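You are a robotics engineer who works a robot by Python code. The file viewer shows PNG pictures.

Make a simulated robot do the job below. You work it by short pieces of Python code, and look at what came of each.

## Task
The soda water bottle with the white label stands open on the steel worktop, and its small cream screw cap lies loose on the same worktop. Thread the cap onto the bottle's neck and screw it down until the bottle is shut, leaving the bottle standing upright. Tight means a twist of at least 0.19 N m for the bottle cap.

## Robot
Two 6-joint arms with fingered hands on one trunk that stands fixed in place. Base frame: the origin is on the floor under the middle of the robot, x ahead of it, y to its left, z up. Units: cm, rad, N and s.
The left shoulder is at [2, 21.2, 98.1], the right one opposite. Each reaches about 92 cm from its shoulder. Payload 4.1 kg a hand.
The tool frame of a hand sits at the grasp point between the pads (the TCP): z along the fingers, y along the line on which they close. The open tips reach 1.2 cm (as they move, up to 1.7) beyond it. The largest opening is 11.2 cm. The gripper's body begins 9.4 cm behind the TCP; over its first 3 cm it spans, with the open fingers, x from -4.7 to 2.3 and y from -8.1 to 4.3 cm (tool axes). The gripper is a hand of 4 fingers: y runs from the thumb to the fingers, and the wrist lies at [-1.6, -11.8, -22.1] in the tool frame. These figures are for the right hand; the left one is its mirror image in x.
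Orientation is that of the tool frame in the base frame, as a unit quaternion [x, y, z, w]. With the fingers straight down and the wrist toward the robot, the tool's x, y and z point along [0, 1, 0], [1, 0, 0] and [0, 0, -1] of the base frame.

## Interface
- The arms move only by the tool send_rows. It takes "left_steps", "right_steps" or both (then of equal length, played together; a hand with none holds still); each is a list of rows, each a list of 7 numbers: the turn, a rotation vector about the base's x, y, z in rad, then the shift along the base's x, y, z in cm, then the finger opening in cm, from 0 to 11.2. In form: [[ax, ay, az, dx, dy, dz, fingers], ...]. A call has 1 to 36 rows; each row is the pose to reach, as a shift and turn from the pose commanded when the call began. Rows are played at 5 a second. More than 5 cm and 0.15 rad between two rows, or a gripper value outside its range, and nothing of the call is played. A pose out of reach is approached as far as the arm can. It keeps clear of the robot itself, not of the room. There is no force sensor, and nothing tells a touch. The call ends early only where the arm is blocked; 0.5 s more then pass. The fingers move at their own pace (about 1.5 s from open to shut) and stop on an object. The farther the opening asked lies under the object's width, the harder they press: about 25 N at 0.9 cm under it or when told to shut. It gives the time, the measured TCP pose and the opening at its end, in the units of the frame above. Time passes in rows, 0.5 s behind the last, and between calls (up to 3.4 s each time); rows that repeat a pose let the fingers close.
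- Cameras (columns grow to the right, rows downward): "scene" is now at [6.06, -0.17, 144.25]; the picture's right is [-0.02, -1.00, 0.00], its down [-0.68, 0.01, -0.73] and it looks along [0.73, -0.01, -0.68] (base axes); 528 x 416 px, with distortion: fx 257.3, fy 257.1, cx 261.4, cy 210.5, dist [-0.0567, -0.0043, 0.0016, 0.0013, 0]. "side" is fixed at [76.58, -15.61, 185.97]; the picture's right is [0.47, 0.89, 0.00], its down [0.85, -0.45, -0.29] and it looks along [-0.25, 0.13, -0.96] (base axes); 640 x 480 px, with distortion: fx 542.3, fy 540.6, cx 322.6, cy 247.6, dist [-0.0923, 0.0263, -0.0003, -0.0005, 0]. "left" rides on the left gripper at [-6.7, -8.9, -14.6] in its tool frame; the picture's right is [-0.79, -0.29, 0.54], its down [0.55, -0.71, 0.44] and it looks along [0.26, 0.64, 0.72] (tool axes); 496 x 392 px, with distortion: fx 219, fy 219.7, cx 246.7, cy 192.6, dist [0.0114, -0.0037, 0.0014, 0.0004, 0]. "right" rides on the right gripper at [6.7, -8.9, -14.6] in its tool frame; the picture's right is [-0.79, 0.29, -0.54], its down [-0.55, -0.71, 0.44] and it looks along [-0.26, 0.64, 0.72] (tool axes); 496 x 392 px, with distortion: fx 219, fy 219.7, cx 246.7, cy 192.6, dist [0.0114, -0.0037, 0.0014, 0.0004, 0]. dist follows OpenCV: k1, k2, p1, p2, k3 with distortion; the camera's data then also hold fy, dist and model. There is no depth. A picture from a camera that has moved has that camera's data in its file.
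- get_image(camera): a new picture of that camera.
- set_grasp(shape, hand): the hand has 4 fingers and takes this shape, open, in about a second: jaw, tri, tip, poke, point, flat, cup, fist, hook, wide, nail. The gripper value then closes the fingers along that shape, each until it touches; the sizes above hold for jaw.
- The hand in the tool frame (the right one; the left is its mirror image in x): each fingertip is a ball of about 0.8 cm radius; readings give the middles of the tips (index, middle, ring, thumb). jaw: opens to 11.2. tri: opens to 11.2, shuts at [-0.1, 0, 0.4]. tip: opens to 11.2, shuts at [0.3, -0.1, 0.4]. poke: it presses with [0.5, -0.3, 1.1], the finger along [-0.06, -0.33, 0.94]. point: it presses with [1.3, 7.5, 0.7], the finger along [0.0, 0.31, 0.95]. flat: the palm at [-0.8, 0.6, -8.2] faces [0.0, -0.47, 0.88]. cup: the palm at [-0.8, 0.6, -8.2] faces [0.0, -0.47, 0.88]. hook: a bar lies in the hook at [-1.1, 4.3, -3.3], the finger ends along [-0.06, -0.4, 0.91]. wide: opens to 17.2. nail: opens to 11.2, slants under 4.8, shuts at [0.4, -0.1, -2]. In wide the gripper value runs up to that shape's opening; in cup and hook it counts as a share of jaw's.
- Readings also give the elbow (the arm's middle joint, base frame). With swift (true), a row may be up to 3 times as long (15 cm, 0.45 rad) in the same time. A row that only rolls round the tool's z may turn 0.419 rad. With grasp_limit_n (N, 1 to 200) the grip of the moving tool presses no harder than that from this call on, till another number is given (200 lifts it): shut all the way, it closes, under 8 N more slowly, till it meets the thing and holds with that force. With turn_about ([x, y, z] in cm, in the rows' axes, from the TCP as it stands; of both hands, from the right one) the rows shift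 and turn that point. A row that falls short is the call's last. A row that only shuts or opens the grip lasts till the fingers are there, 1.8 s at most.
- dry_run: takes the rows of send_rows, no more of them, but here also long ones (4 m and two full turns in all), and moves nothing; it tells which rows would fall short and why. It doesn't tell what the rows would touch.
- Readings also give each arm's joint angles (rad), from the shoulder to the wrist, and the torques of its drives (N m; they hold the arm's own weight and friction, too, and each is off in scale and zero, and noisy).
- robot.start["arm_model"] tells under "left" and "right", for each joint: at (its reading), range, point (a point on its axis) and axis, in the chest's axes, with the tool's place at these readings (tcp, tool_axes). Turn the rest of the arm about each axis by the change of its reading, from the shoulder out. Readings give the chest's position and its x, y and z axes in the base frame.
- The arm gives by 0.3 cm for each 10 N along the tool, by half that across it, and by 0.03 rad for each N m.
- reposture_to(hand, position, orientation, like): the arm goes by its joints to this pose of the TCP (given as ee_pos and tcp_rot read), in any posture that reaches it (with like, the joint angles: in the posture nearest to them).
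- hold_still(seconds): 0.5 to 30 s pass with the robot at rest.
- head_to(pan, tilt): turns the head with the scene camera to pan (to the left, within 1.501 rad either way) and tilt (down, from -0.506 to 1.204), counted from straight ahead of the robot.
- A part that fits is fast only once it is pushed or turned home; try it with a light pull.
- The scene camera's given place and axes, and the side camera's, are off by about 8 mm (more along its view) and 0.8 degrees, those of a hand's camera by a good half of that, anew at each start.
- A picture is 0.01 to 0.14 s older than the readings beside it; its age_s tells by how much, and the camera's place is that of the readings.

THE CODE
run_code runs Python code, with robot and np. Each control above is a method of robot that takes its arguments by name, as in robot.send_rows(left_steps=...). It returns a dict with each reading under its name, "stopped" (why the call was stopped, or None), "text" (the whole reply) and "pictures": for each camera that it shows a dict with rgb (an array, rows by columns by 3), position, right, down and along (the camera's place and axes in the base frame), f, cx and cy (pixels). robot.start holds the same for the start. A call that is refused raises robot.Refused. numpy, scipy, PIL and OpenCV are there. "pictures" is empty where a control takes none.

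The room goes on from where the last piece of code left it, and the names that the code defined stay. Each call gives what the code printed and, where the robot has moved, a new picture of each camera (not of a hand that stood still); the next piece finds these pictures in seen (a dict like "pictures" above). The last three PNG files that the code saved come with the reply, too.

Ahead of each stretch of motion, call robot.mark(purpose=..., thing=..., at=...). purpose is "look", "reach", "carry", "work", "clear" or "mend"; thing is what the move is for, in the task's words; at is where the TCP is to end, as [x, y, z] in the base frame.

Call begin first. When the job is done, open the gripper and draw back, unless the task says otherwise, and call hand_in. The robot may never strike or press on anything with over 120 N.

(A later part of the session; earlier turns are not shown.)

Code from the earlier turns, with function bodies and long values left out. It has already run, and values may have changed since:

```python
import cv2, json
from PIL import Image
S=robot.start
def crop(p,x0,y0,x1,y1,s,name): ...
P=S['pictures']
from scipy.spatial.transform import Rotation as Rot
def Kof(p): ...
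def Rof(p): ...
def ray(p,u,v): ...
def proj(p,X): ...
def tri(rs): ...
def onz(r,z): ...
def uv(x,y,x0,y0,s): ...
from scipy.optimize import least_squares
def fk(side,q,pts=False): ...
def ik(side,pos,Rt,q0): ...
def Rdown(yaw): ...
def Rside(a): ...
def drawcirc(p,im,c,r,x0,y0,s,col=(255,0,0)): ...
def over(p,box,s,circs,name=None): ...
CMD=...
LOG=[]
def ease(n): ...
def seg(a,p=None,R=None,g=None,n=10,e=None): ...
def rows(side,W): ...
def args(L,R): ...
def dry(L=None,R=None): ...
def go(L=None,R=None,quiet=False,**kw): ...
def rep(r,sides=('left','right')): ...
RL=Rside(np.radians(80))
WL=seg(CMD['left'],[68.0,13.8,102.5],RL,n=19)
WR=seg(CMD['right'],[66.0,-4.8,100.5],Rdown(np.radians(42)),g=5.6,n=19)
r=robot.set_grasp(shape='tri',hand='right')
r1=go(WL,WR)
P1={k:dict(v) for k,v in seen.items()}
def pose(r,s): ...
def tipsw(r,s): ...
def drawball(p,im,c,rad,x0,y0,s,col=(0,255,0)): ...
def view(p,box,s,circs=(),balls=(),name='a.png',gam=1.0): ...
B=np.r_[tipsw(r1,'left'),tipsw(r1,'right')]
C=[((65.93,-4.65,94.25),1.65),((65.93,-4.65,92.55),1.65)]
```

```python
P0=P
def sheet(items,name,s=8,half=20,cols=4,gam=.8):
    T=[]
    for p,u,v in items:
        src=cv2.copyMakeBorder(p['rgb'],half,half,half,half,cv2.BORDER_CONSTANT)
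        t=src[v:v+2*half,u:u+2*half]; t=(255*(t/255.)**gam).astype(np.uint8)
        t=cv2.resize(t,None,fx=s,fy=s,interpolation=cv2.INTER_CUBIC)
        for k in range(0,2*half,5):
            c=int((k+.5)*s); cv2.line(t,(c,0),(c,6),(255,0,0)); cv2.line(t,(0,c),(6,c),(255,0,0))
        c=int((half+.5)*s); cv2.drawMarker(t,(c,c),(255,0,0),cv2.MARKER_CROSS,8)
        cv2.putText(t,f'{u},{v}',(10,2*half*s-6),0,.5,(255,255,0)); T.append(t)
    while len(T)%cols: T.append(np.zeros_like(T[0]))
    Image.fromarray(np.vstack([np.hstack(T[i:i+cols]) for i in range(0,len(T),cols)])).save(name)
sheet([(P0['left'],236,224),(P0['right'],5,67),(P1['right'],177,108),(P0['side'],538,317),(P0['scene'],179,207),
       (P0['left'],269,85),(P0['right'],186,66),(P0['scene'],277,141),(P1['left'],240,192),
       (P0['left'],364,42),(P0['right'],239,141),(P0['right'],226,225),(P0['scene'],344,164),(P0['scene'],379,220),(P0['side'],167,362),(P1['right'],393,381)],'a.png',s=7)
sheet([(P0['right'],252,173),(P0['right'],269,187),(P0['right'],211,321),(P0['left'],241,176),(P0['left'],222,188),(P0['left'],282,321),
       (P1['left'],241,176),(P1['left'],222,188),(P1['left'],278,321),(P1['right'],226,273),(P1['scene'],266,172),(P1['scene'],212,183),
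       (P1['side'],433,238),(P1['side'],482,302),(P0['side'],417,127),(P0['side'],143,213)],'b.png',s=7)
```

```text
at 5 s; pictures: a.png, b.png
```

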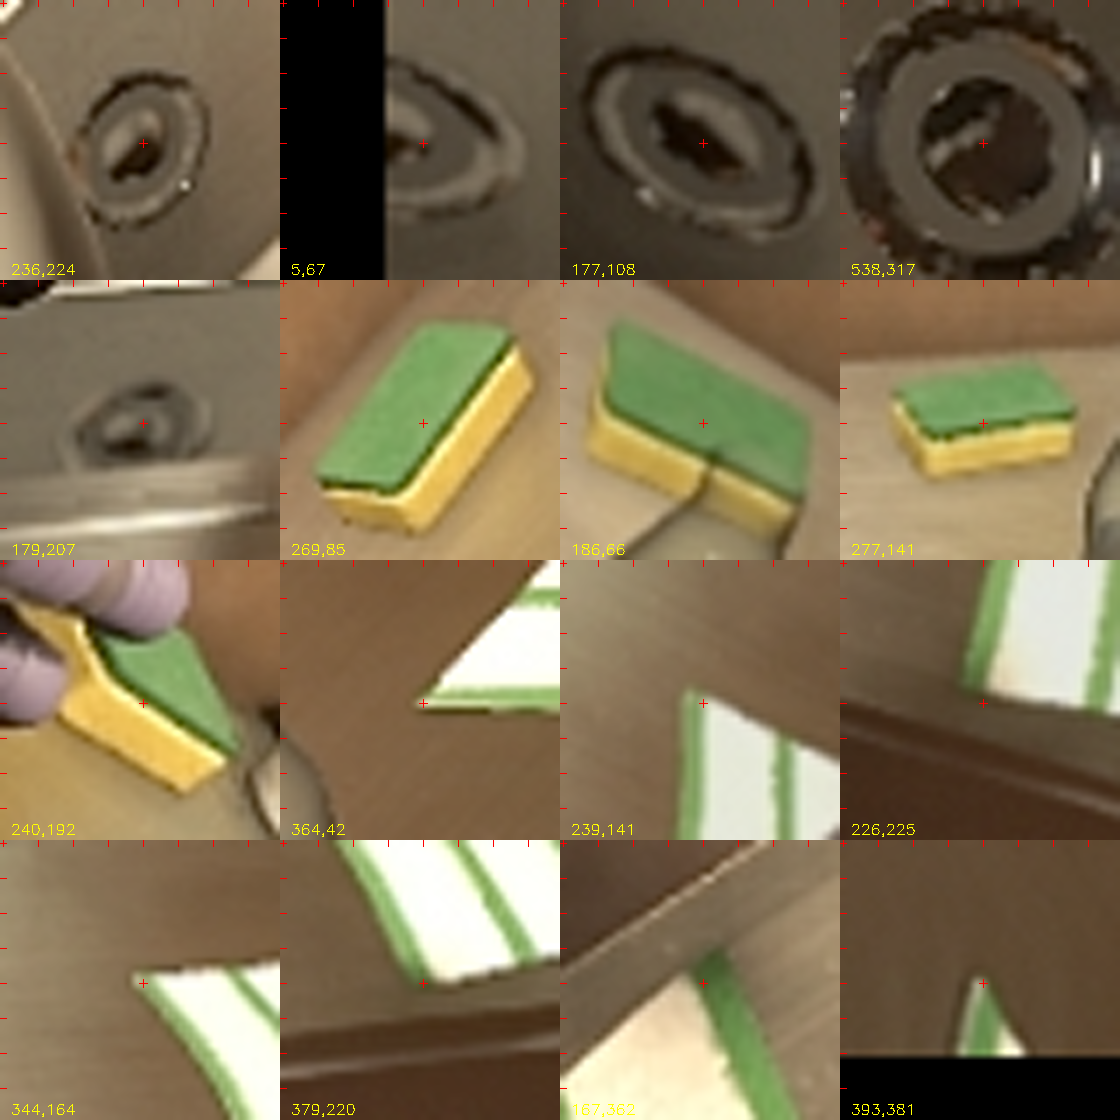

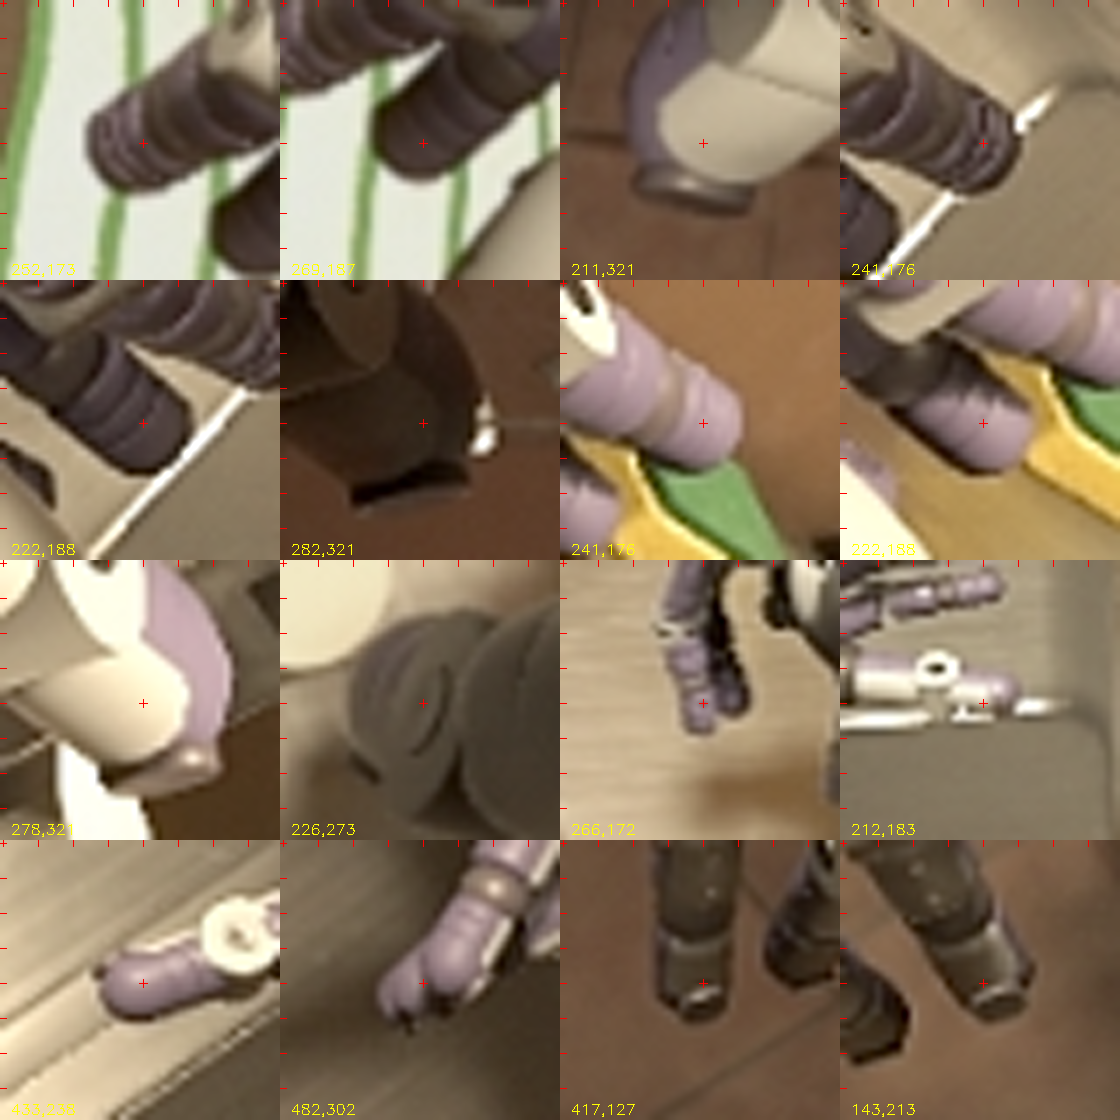

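```python
PICS={0:P0,1:P1}; RD={0:S,1:r1}
OBS=[] # (frame,cam,name,u,v,sigma)
def ob(f,c,n,u,v,s=.7): OBS.append((f,c,n,u,v,s))
for a in [(0,'left',236,225),(1,'right',176.6,107.7),(0,'side',538.3,317.7),(0,'scene',178.8,207.7)]: ob(a[0],a[1],'drain',*a[2:],1)
for a in [(0,'left',267.9,101.3),(0,'right',169.3,70.1),(0,'scene',269.1,149.1)]: ob(a[0],a[1],'s1',*a[2:])
for a in [(0,'left',284.7,79.6),(1,'left',246.1,205.1),(0,'scene',289.7,146)]: ob(a[0],a[1],'s2',*a[2:])
for a in [(0,'left',282,71.7),(1,'left',254,198.3),(0,'scene',290.1,138.4),(0,'right',200.4,75.9)]: ob(a[0],a[1],'s3',*a[2:])
for a in [(0,'left',253.6,91.7),(0,'right',173.4,51),(0,'scene',264,136.3)]: ob(a[0],a[1],'s4',*a[2:])
for a in [(0,'left',363.1,42.7),(0,'right',236.6,139),(0,'scene',342.6,162.9),(1,'right',392.1,380.1)]: ob(a[0],a[1],'t1',*a[2:])
for a in [(0,'right',223.1,222.6),(0,'scene',377.9,220.3),(0,'side',169.7,357)]: ob(a[0],a[1],'t2',*a[2:])
ob(0,'scene','cap',*uv(194,740,255,115,9),.5);ob(0,'right','cap',*uv(172,590,100,60,8),.5);ob(0,'left','cap',*uv(283,787,290,10,6),.5)
ob(0,'side','cap',*uv(552,165,285,305,9),1);ob(1,'right','cap',*uv(232,722,175,150,7),.5);ob(1,'left','cap',*uv(268,697,235,240,7),1)
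ob(0,'side','mouth',*uv(350,638,285,305,9),.5);ob(0,'left','mouth',*uv(200,125,290,10,6),1);ob(0,'right','mouth',*uv(757,152,100,55,8),1.2);ob(0,'scene','mouth',*uv(463,155,255,115,9),1.2)
T=[(0,'right','right',0,250.9,173),(0,'right','right',1,268.9,185.4),(0,'left','left',0,239.4,176.3),(0,'left','left',1,222,188.3),
(1,'scene','right',0,265.4,173.9),(1,'scene','right',1,269.9,171.3),(1,'scene','left',3,214.7,181.4),(1,'scene','left',0,212.4,166.3),(1,'side','left',3,431.9,238.6),(1,'side','left',0,485.6,301.6),
(1,'right','right',0,*uv(495,310,175,150,7)),(1,'right','right',1,*uv(612,392,175,150,7)),
(1,'right','left',3,*uv(175,235,105,0,6)),(1,'right','left',0,*uv(850,290,105,0,6)),(1,'right','left',1,*uv(793,397,105,0,6)),(1,'right','left',2,*uv(730,467,105,0,6)),
(1,'left','right',0,*uv(490,390,235,240,7)),(1,'left','right',2,*uv(877,465,235,240,7)),(1,'left','right',3,*uv(715,730,235,240,7))]
for f,c,h,i,u,v in T: ob(f,c,(h,i),u,v,1.2)
CAMS=['left','right','scene','side']
CAL={c:np.zeros(6) for c in CAMS}
def fix(p,c,cal=None):
    x=(CAL if cal is None else cal)[c]; R=Rof(p); R2=Rot.from_rotvec(x[3:]).as_matrix()@R
    q=dict(p); q['position']=np.array(p['position'])+R.T@x[:3]; q['right'],q['down'],q['along']=R2; return q
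def ba(verbose=True):
    global CAL,PT
    names=sorted({o[2] for o in OBS if isinstance(o[2],str)})
    X0=[tri([ray(PICS[o[0]][o[1]],o[3],o[4]) for o in OBS if o[2]==n])[0] for n in names]
    def f(x):
        cal={c:x[6*i:6*i+6] for i,c in enumerate(CAMS)}; pts=dict(zip(names,x[24:].reshape(-1,3))); res=[]
        for fr,c,n,u,v,s in OBS:
            X=pts[n] if isinstance(n,str) else tipsw(RD[fr],n[0])[n[1]]
            res+=list((proj(fix(PICS[fr][c],c,cal),X)[0]-[u,v])/s)
        for c in CAMS:
            k=.55 if c in('left','right') else 1
            res+=list(cal[c][:3]/(.6*k))+list(cal[c][3:]/(.011*k))
        return np.array(res)
    r=least_squares(f,np.r_[np.zeros(24),np.ravel(X0)],loss='soft_l1',f_scale=2)
    x=r.x; CAL={c:x[6*i:6*i+6] for i,c in enumerate(CAMS)}; PT=dict(zip(names,x[24:].reshape(-1,3)))
    sd=np.sqrt(np.diag(np.linalg.inv(r.jac.T@r.jac)))
    for c in CAMS: print(c,CAL[c][:3],np.degrees(CAL[c][3:]))
    for i,n in enumerate(names): print(n,PT[n],sd[24+3*i:27+3*i])
    if verbose:
        for o,e in zip(OBS,r.fun[:2*len(OBS)].reshape(-1,2)):
            if np.abs(e).max()>1.2: print(o[:3],e*o[5])
ba()
```

```text
left [-0.09  0.15 -0.26] [ 0.24 -0.38 -0.26]
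right [ 0.15  0.61 -0.03] [ 0.26 -0.12  0.16]
scene [-0.17  0.28 -1.08] [0.42 0.45 0.16]
side [ 0.24 -0.08  0.62] [ 0.09 -0.08  0.32]
cap [66.12 -5.04 92.89] [0.1  0.07 0.14]
drain [81.83 33.3  73.81] [0.29 0.32 0.48]
mouth [ 73.03 -13.14 111.4 ] [0.17 0.12 0.17]
s1 [99.45 -3.8  90.69] [0.86 0.18 0.56]
s2 [101.14 -12.57  91.15] [0.52 0.3  0.28]
s3 [101.58 -12.7   94.06] [0.4  0.2  0.22]
s4 [103.83  -2.24  94.36] [0.92 0.19 0.54]
t1 [ 87.43 -31.53  91.4 ] [0.48 0.34 0.35]
t2 [ 57.26 -34.69  91.24] [0.25 0.23 0.41]
(0, 'left', 's3') [-1.02  0.01]
(1, 'scene', ('left', 0)) [ -0.16 -12.04]
(1, 'right', ('right', 0)) [1.5  0.77]
(1, 'left', ('right', 0)) [-1.88  0.25]
at 5 s; pictures: none, as the robot has not moved
```

```python
OBS=[o if o[:3]!=(1,'scene',('left',0)) else (1,'scene',('left',2),*o[3:]) for o in OBS]
ba()
c=PT['cap']; m=PT['mouth']; ZT=c[2]-1.7
C=[(c,1.6),(c-[0,0,1.7],1.6),(m,1.4),((m[0],m[1],ZT),3.3),((m[0],m[1],ZT+13.4),3.3)]
view(fix(P1['right'],'right'),(175,150,440,350),4,C,B,'a.png',.7)
view(fix(P1['left'],'left'),(235,240,385,375),7,C,B,'b.png',.7)
_=view(fix(P0['left'],'left'),(290,10,390,165),6,C,(),'c.png',.7)
```

```text
left [-0.09  0.15 -0.25] [ 0.26 -0.4  -0.26]
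right [ 0.14  0.61 -0.02] [ 0.28 -0.11  0.17]
scene [-0.22  0.4  -0.93] [0.38 0.39 0.35]
side [ 0.27 -0.08  0.64] [ 0.09 -0.06  0.3 ]
cap [66.12 -5.04 92.87] [0.09 0.07 0.14]
drain [81.82 33.29 73.76] [0.29 0.32 0.48]
mouth [ 73.03 -13.13 111.38] [0.17 0.12 0.17]
s1 [99.46 -3.79 90.64] [0.86 0.18 0.56]
s2 [101.07 -12.54  91.16] [0.52 0.3  0.28]
s3 [101.54 -12.68  94.06] [0.4  0.2  0.21]
s4 [103.85  -2.22  94.3 ] [0.92 0.19 0.54]
t1 [ 87.39 -31.5   91.43] [0.48 0.34 0.35]
t2 [ 57.25 -34.67  91.28] [0.25 0.23 0.41]
(0, 'left', 's3') [-1.01 -0.  ]
(1, 'right', ('right', 0)) [1.53 0.77]
(1, 'left', ('right', 0)) [-1.87  0.24]
at 5 s; pictures: a.png, b.png, c.png
```

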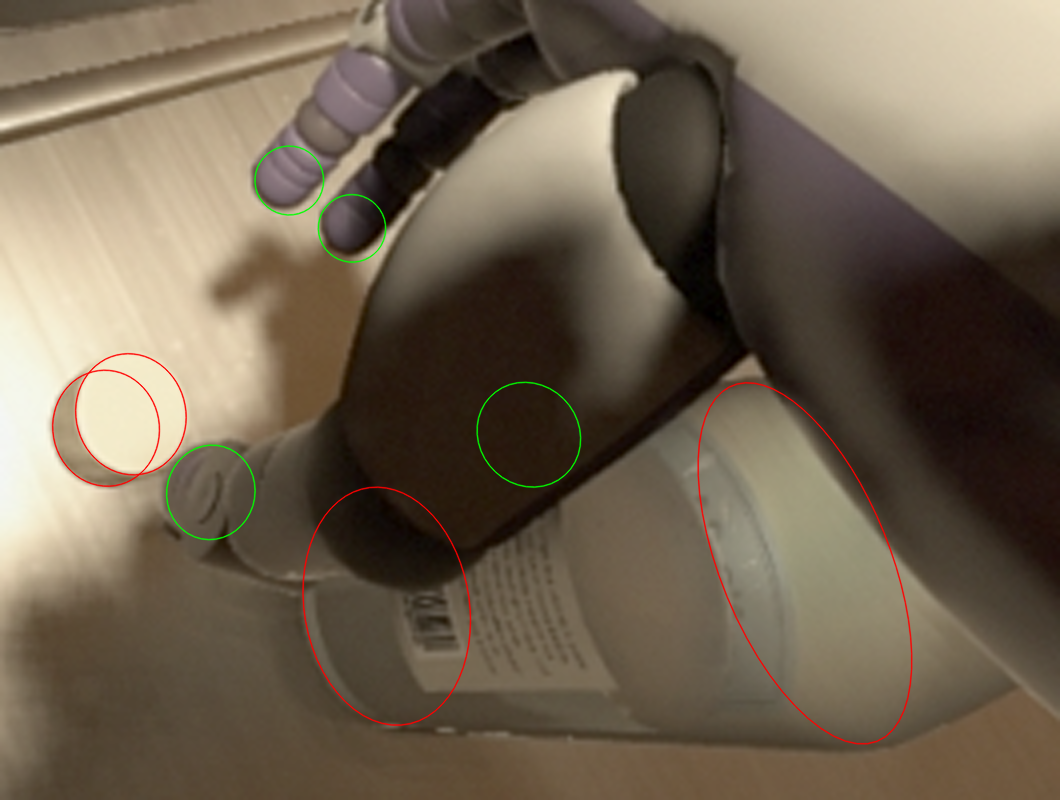

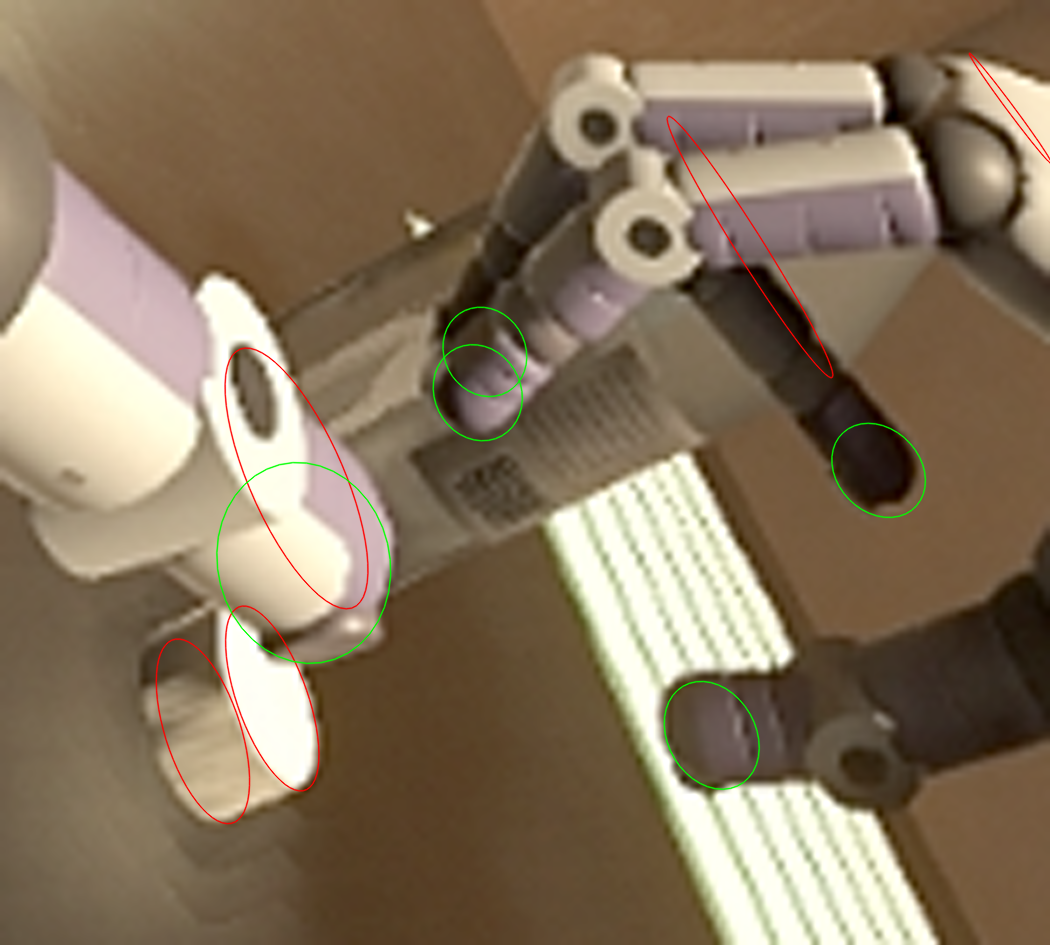

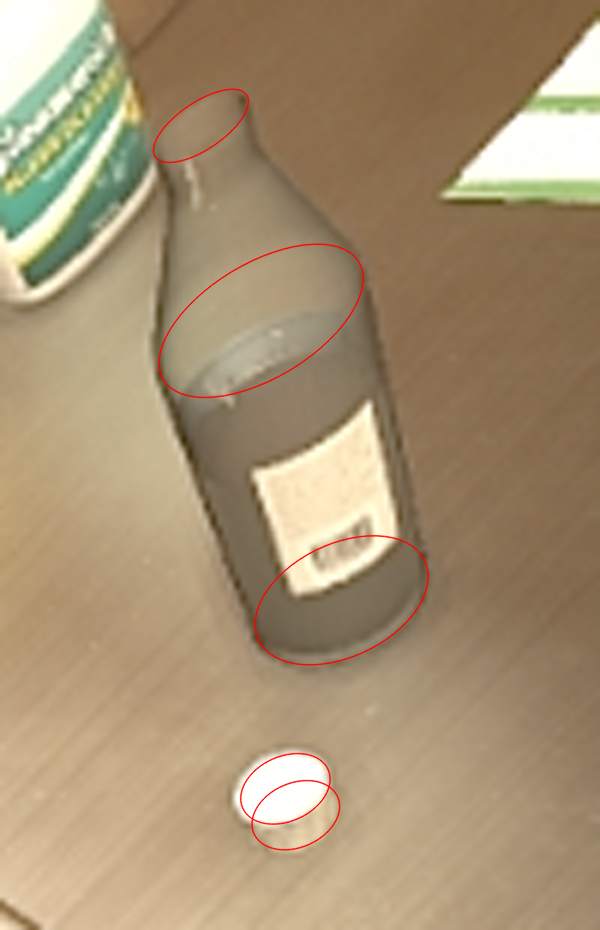

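```python
Rg=Rdown(np.radians(42))
pg=np.array([66.12,-5.04,92.55])+0.1*Rg[:,0]-0.07*Rg[:,1]+[-0.03,0.08,0]
r2=go(R=seg(CMD['right'],pg,g=5.0,n=7))
P2={k:robot.get_image(camera=k)['pictures'][k] for k in ('left','right')}
B=np.r_[tipsw(r2,'right')]
C=[(c,1.65),(c-[0,0,1.72],1.65)]
view(fix(P2['right'],'right'),(185,165,305,305),7,C,B,'a.png',.7)
_=view(fix(P2['left'],'left'),(225,280,325,380),9,C,B,'b.png',.7)
```

```text
t 7.0
right [65.87 -4.86 92.53] dp [-0.1   0.07 -0.02] drot(mrad) [-0.81 -1.83 -0.93] open 5.01
   tips [[0.91, 3.3, 0.47], [-1.11, 3.3, 0.42], [-2.72, -2.06, -4.45], [0.03, -3.33, 0.31]] 
   q [-0.326, 0.845, 0.0, 1.19, -0.077, 0.634, -0.44] tau [-7.36, -19.66, -0.04, -6.65, -0.53, -0.74, 0.04]
at 7 s; pictures: scene, right, side, a.png, b.png
```

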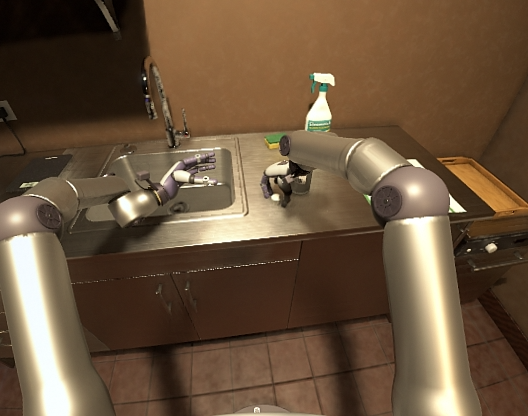

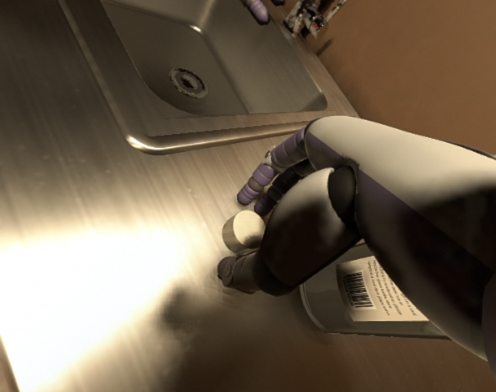

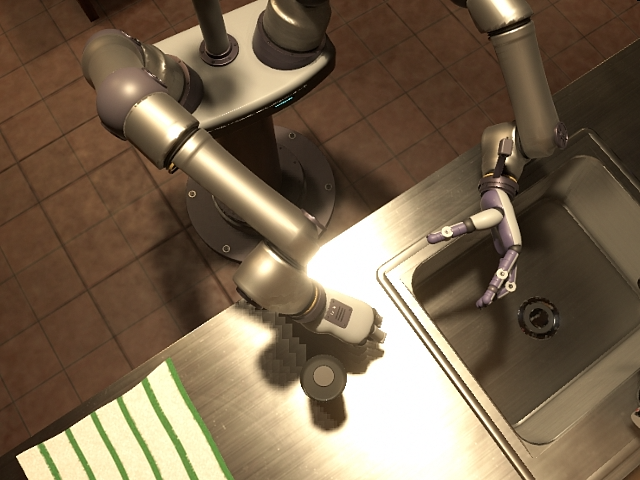

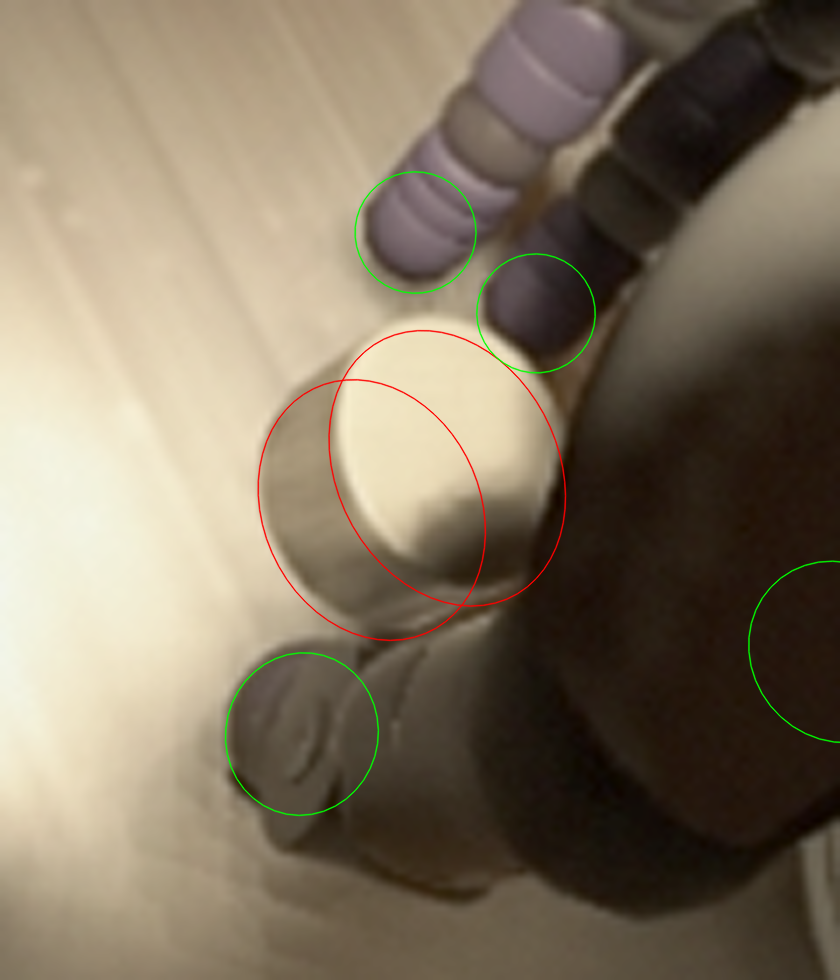

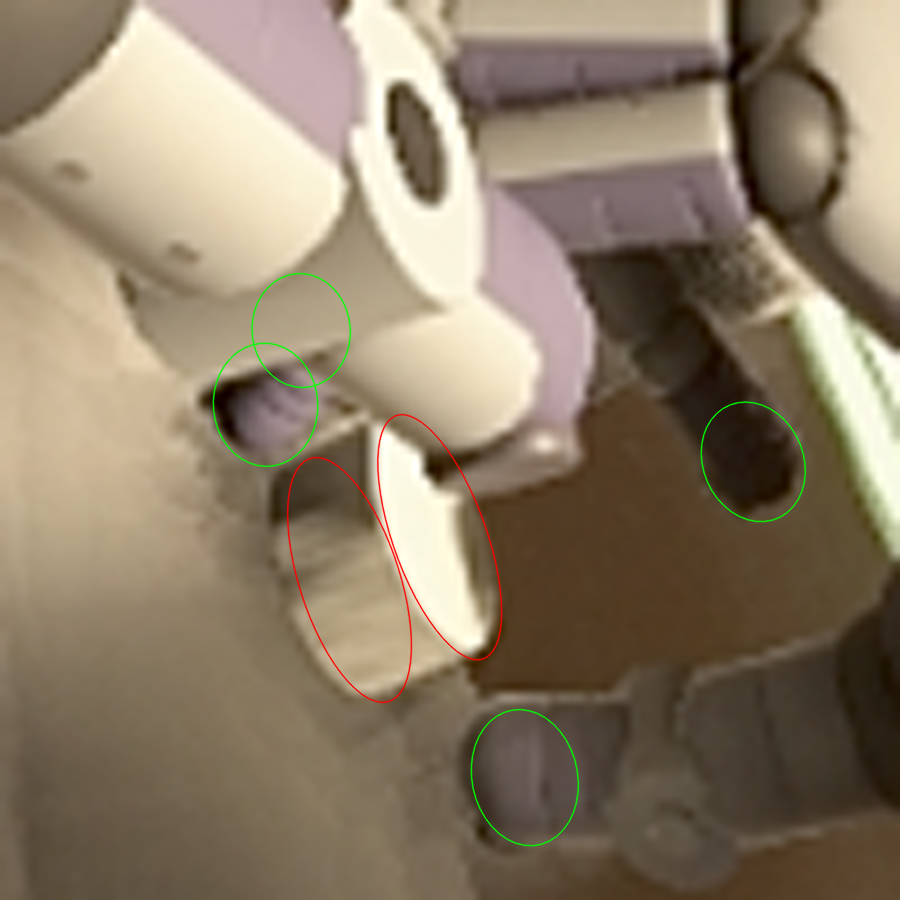

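```python
a=CMD['right']
W=seg(a,a['p']+0.2*Rg[:,1],g=4.2,n=1); W+=seg(W[-1],g=2.0,n=1)
r3=go(R=W)
P3={k:robot.get_image(camera=k)['pictures'][k] for k in ('left','right')}
B=np.r_[tipsw(r3,'right')]
view(fix(P3['right'],'right'),(185,165,305,305),7,C,B,'a.png',.7)
_=view(fix(P3['left'],'left'),(225,280,325,380),9,C,B,'b.png',.7)
```

```text
t 8.5
right [65.98 -4.8  92.47] dp [-0.14 -0.   -0.08] drot(mrad) [-0.81 -1.83 -0.93] open 2.81
   tips [[0.8, 2.1, 0.28], [-1.12, 2.22, 0.34], [-2.68, -2.36, -5.39], [0.1, -1.89, 0.21]] 
   q [-0.328, 0.85, 0.0, 1.178, -0.077, 0.641, -0.44] tau [-7.52, -19.45, -0.08, -6.76, -0.49, -0.75, 0.03]
at 8 s; pictures: scene, right, side, a.png, b.png
```

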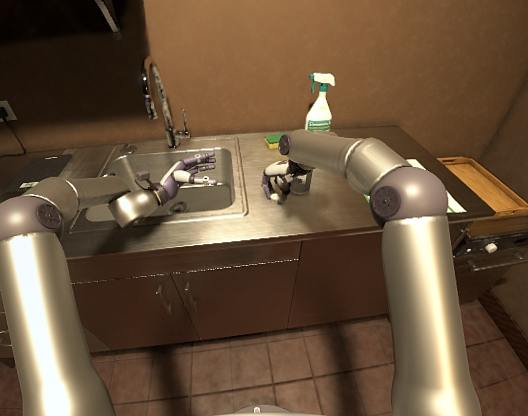

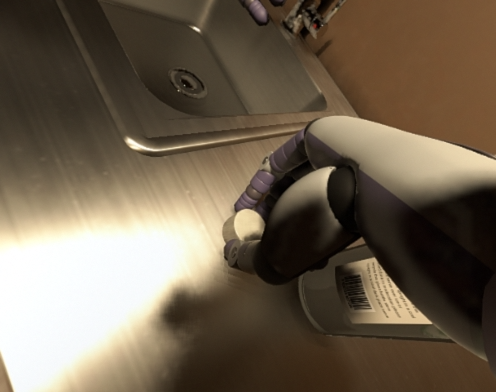

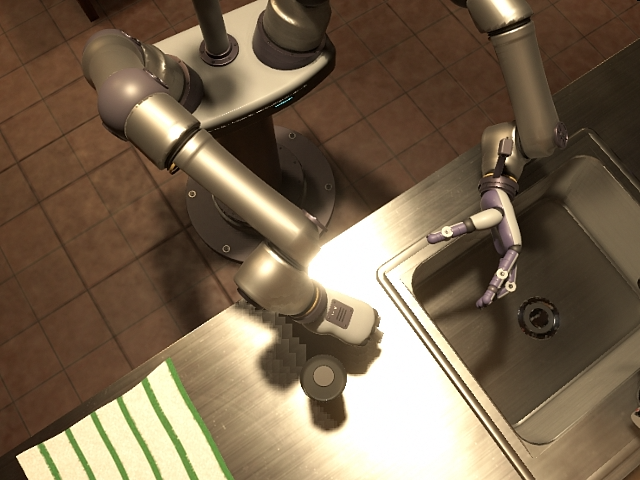

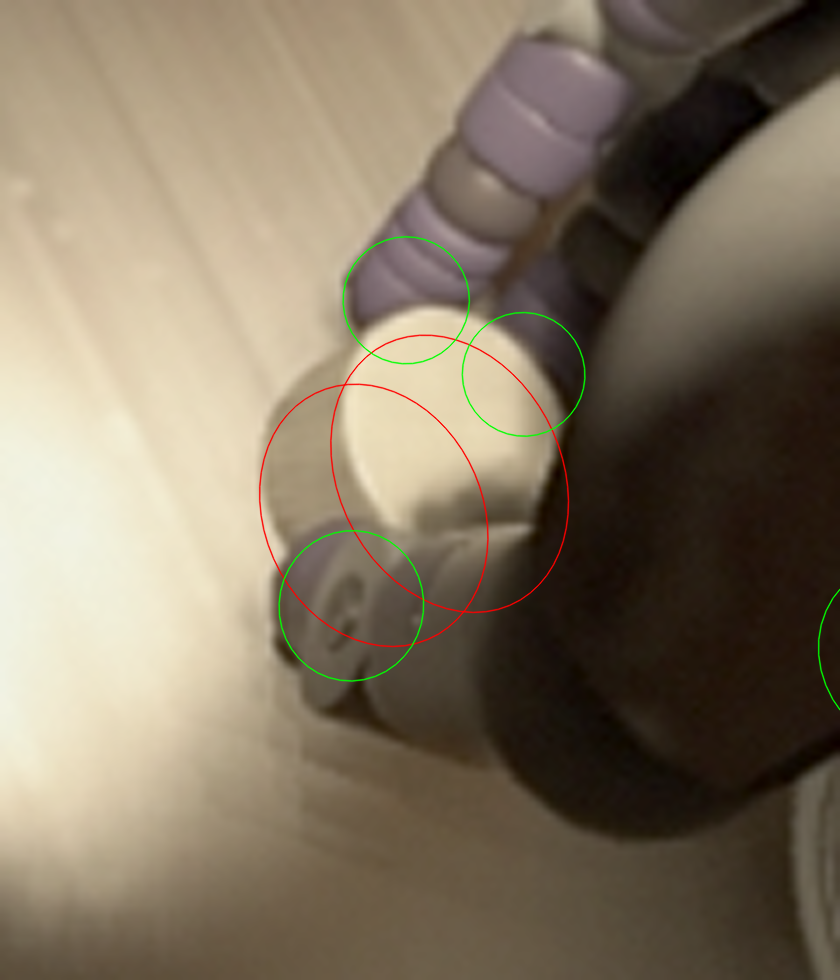

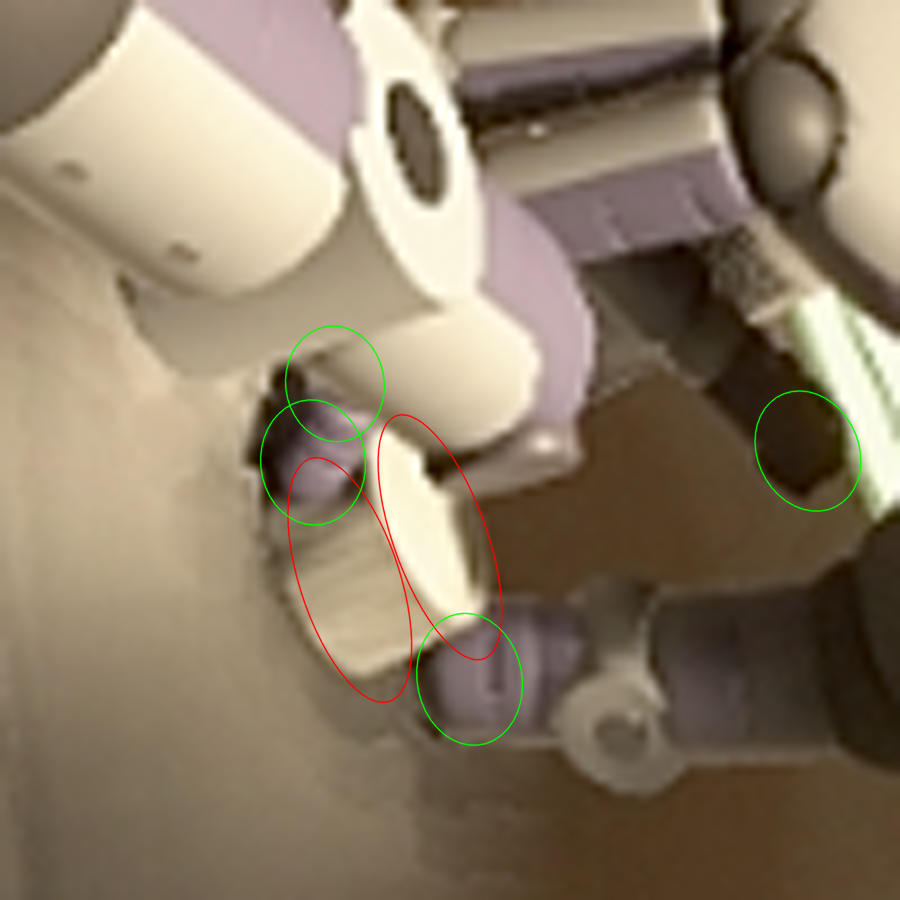

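```python
E=np.array([onz(ray(fix(P0['side'],'side'),u,v),91.15) for u,v in [(400,196),(160,365),(250,296),(560,80)]]+[onz(ray(fix(P0['right'],'right'),u,v),91.15) for u,v in [(0,183),(125,209),(220,228)]]+[onz(ray(fix(P1['right'],'right'),u,v),91.15) for u,v in [(0,235),(48,391)]])
print(E)
qr=np.array(r3['right_joint angles']); print(fk('right',qr)[0],r3['right_ee_pos'])
def span(B,z):
    out=[]
    for sgn in (1,-1):
        q=np.array([-0.48,0.51,0,1.27,-0.68,0.98,0.63]); last=None
        for a in range(0,150,3):
            q,e=ik('right',np.array([*B,z]),Rdown(np.radians(sgn*a)),q)
            if e>.05 or q[3]<.55 or q[5]>1.95: break
            last=sgn*a
        out.append(last)
    return out
for Bp in [(61,-12.5),(60,-12.5),(59.5,-10),(59,-12),(60,-16),(59,-8),(58,-6)]:
    print(Bp,span(Bp,111.7),span(Bp,114.7))
```

```text
[[ 49.51  15.33  91.15]
 [ 57.7  -36.77  91.15]
 [ 53.85 -17.71  91.15]
 [ 42.29  57.79  91.15]
 [ 47.03   4.31  91.15]
 [ 50.9  -13.55  91.15]
 [ 55.64 -34.3   91.15]
 [ 51.36   2.03  91.15]
 [ 52.54  -9.56  91.15]]
[66.06 -4.82 92.48] [65.98, -4.8, 92.47]
(61, -12.5) [57, -66] [48, -57]
(60, -12.5) [63, -72] [51, -60]
(59.5, -10) [63, -69] [54, -60]
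(59, -12) [66, -75] [57, -66]
(60, -16) [60, -75] [51, -66]
(59, -8) [66, -66] [57, -57]
(58, -6) [72, -66] [60, -57]
at 8 s; pictures: none, as the robot has not moved
```

```python
WK=np.array([60.3,-12.2])
a=CMD['right']; n=12
WR=[]
ph=np.array([*WK,115.0]); 
for s in ease(n):
    sx=np.clip((s-.08)/.92,0,1)**1.6
    WR.append(dict(p=np.r_[a['p'][:2]+(ph-a['p'])[:2]*sx,a['p'][2]+(ph-a['p'])[2]*s],R=Rdown(np.radians(42+7*sx)),g=2.0))
WR+= [WR[-1]]*7
pL=np.array([73.03,-13.13,102.1])-0.1*RL[:,2]
WL=[CMD['left']]*5+seg(CMD['left'],pL,n=14)
dry(WL,WR)
robot.mark(purpose='carry',thing='cream screw cap (the left hand reaches for the bottle meanwhile)',at=[float(v) for v in ph])
r4=go(WL,WR)
```

```text
every row is in reach
left fingertips at the last pose, as now bent (base frame): [[79.2, -12.3, 103.2], [79.3, -12.3, 100.9], [79.2, -11.9, 98.6], [66.7, -14.3, 102.1]]
right fingertips at the last pose, as now bent (base frame): [[61.0, -10.1, 114.7], [62.5, -11.3, 114.6], [60.7, -15.8, 120.4], [58.9, -13.6, 114.8]]
t 12.8
left [ 72.82 -12.98 102.09] dp [-0.19  0.05 -0.01] drot(mrad) [-3.07  0.73 -1.36] open 11.18
   tips [[-1.19, 6.37, 0.48], [1.15, 6.46, 0.41], [3.43, 6.34, 0.03], [-0.05, -6.37, 0.21]] 
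   q [-0.201, 1.087, 0.0, 1.063, 2.075, 0.585, -0.977] tau [-10.21, -19.29, 0.06, -5.25, 0.86, 1.16, -0.21]
right [ 60.4  -12.16 115.06] dp [0.1  0.04 0.06] drot(mrad) [ 0.    0.   -3.83] open 2.81
   tips [[0.79, 2.12, 0.41], [-1.12, 2.22, 0.34], [-2.65, -2.4, -6.32], [0.05, -2.07, 0.31]] 
   q [-0.354, 0.7, 0.0, 0.602, 0.003, 1.4, -0.571] tau [-6.63, -16.69, -0.07, -5.81, -0.17, -0.68, 0.04]
at 13 s; pictures: scene, right, left, side
```

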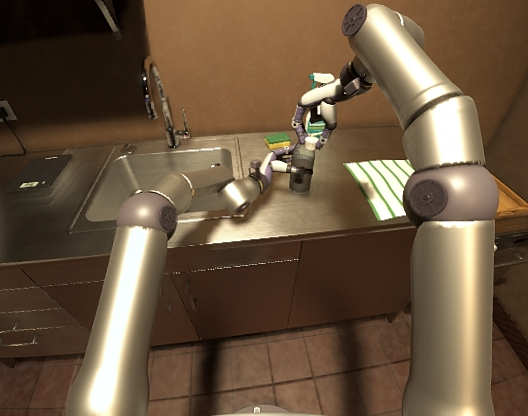

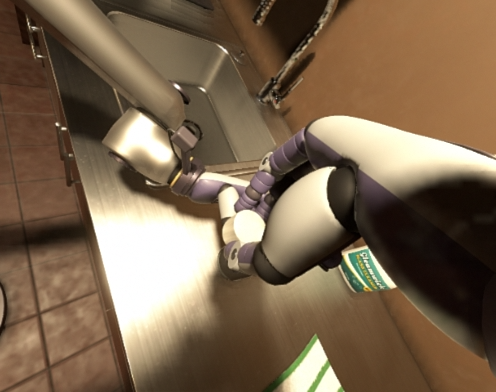

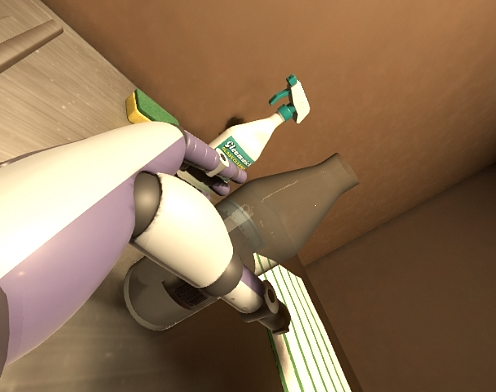

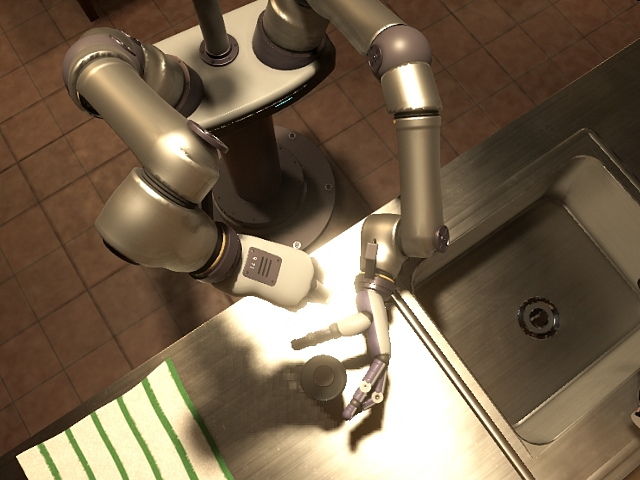

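```python
P4={k:dict(v) for k,v in seen.items()}
B=np.r_[tipsw(r4,'left')]
C=[(m,1.4),(m-[0,0,1.7],1.4),((m[0],m[1],ZT),3.4),((m[0],m[1],ZT+13.6),3.4)]
view(fix(P4['left'],'left'),(110,135,375,345),4,C,B,'a.png',.7)
view(fix(P4['side'],'side'),(275,300,400,430),7,C,B,'b.png',.7)
_=view(fix(P4['left'],'left'),(300,135,375,210),12,C,B,'c.png',.7)
```

```text
at 13 s; pictures: a.png, b.png, c.png
```

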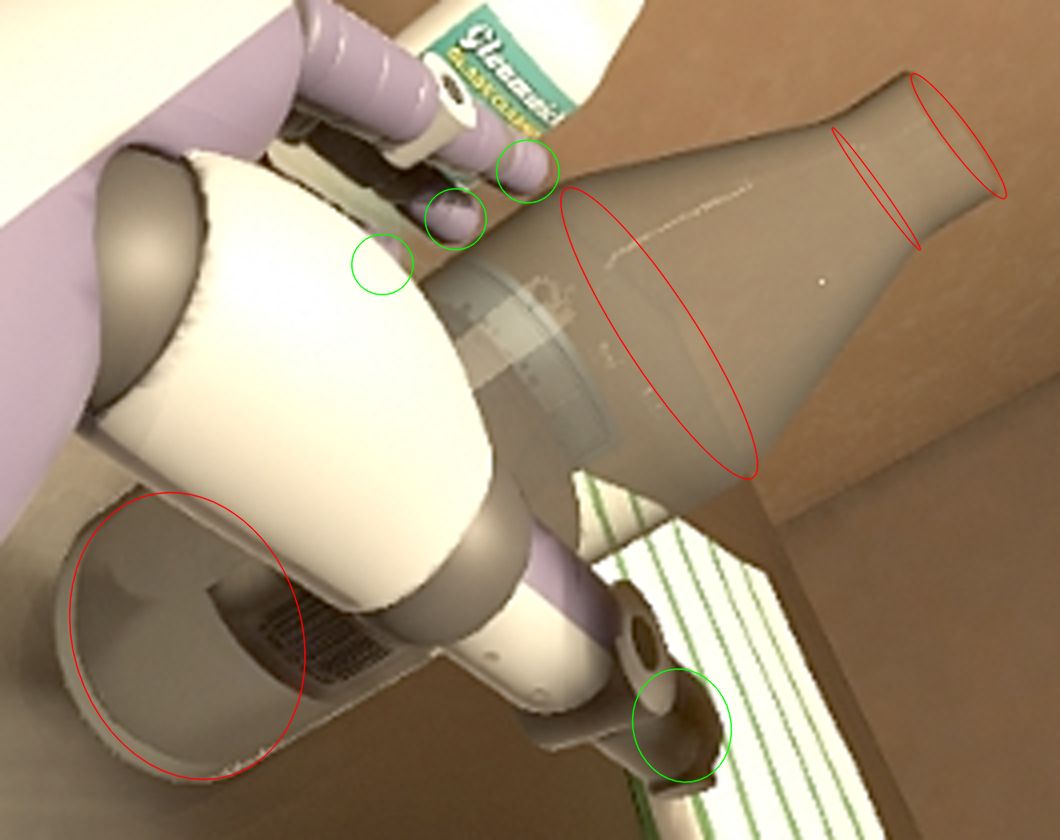

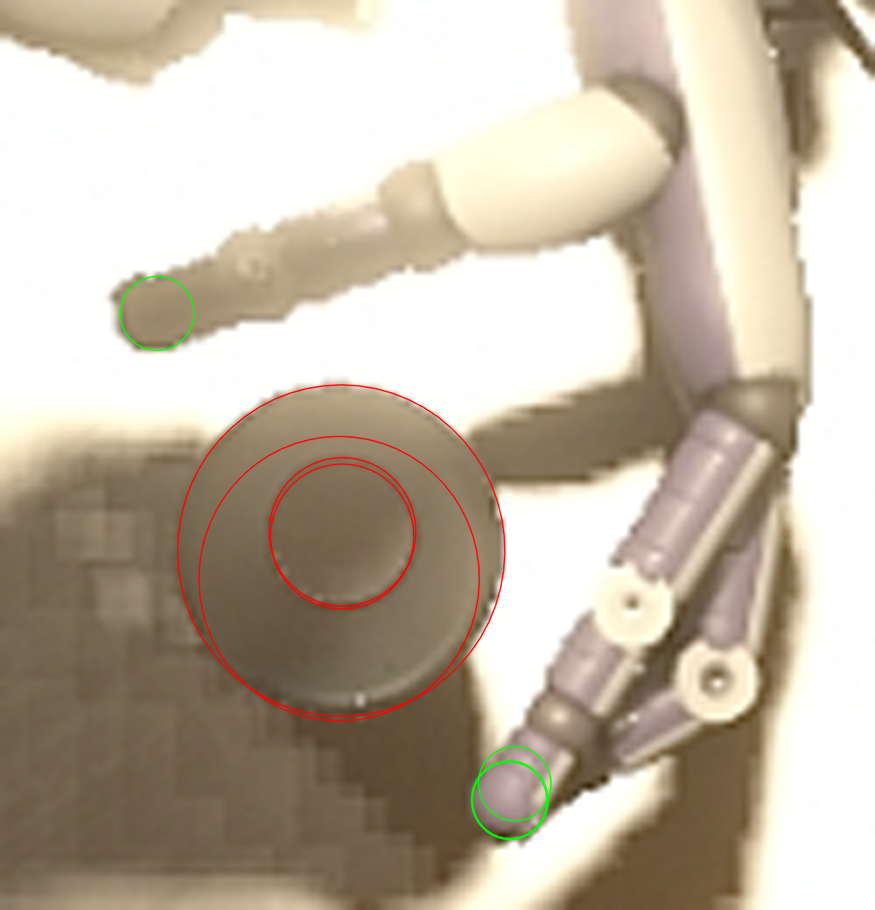

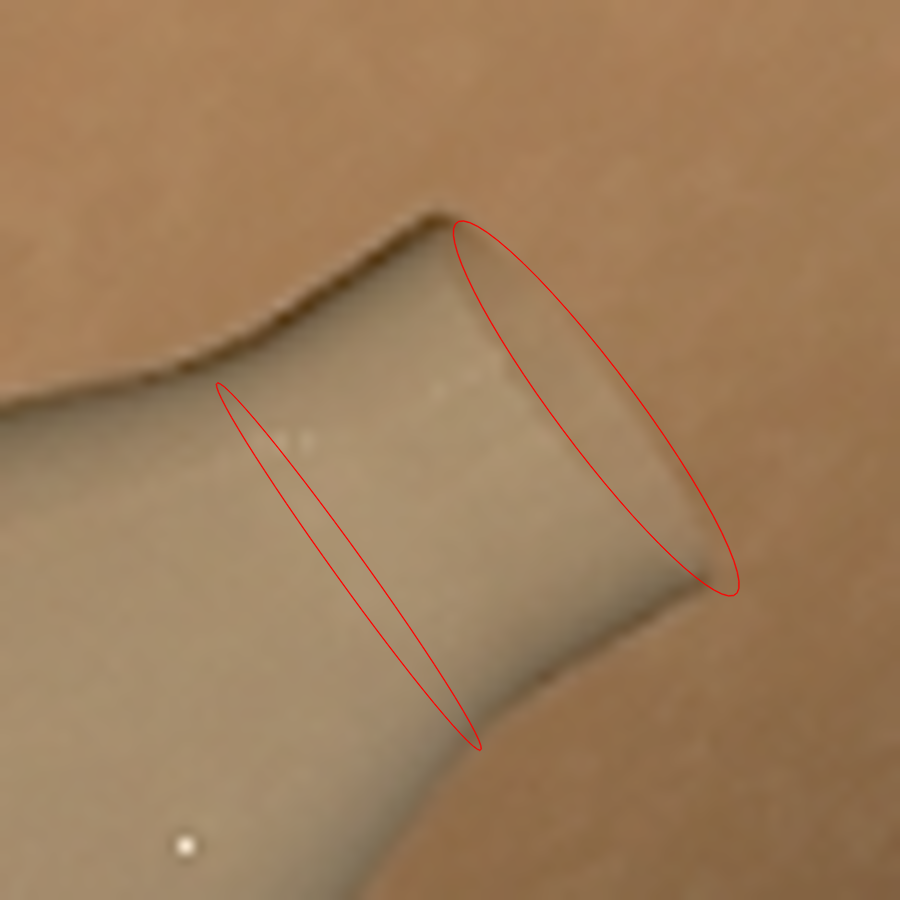

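```python
robot.mark(purpose='reach',thing='soda water bottle',at=[73.1,-13.05,102.1])
a=CMD['left']
W=seg(a,a['p']+[0.22,-0.05,0],g=7.8,n=3,e=[1/3,2/3,1]); W+=seg(W[-1],g=5.4,n=1)
r5=go(L=W)
P5={k:robot.get_image(camera=k)['pictures'][k] for k in ('left','side')}
B=np.r_[tipsw(r5,'left')]
view(fix(P5['left'],'left'),(110,135,375,345),4,C,B,'a.png',.7)
_=view(fix(P5['side'],'side'),(275,300,400,430),7,C,B,'b.png',.7)
```

```text
t 16.0
left [ 73.23 -13.01 102.11] dp [-0.    0.07  0.01] drot(mrad) [-3.81 -2.34 -0.28] open 5.62
   tips [[-0.95, 3.66, 0.48], [1.1, 3.7, 0.5], [3.16, 3.78, -0.02], [0.03, -3.81, 0.39]] 
   q [-0.202, 1.094, 0.0, 1.044, 2.063, 0.579, -0.962] tau [-10.27, -18.55, 0.14, -5.35, 0.91, 1.15, -0.16]
at 16 s; pictures: scene, left, side, a.png, b.png
```

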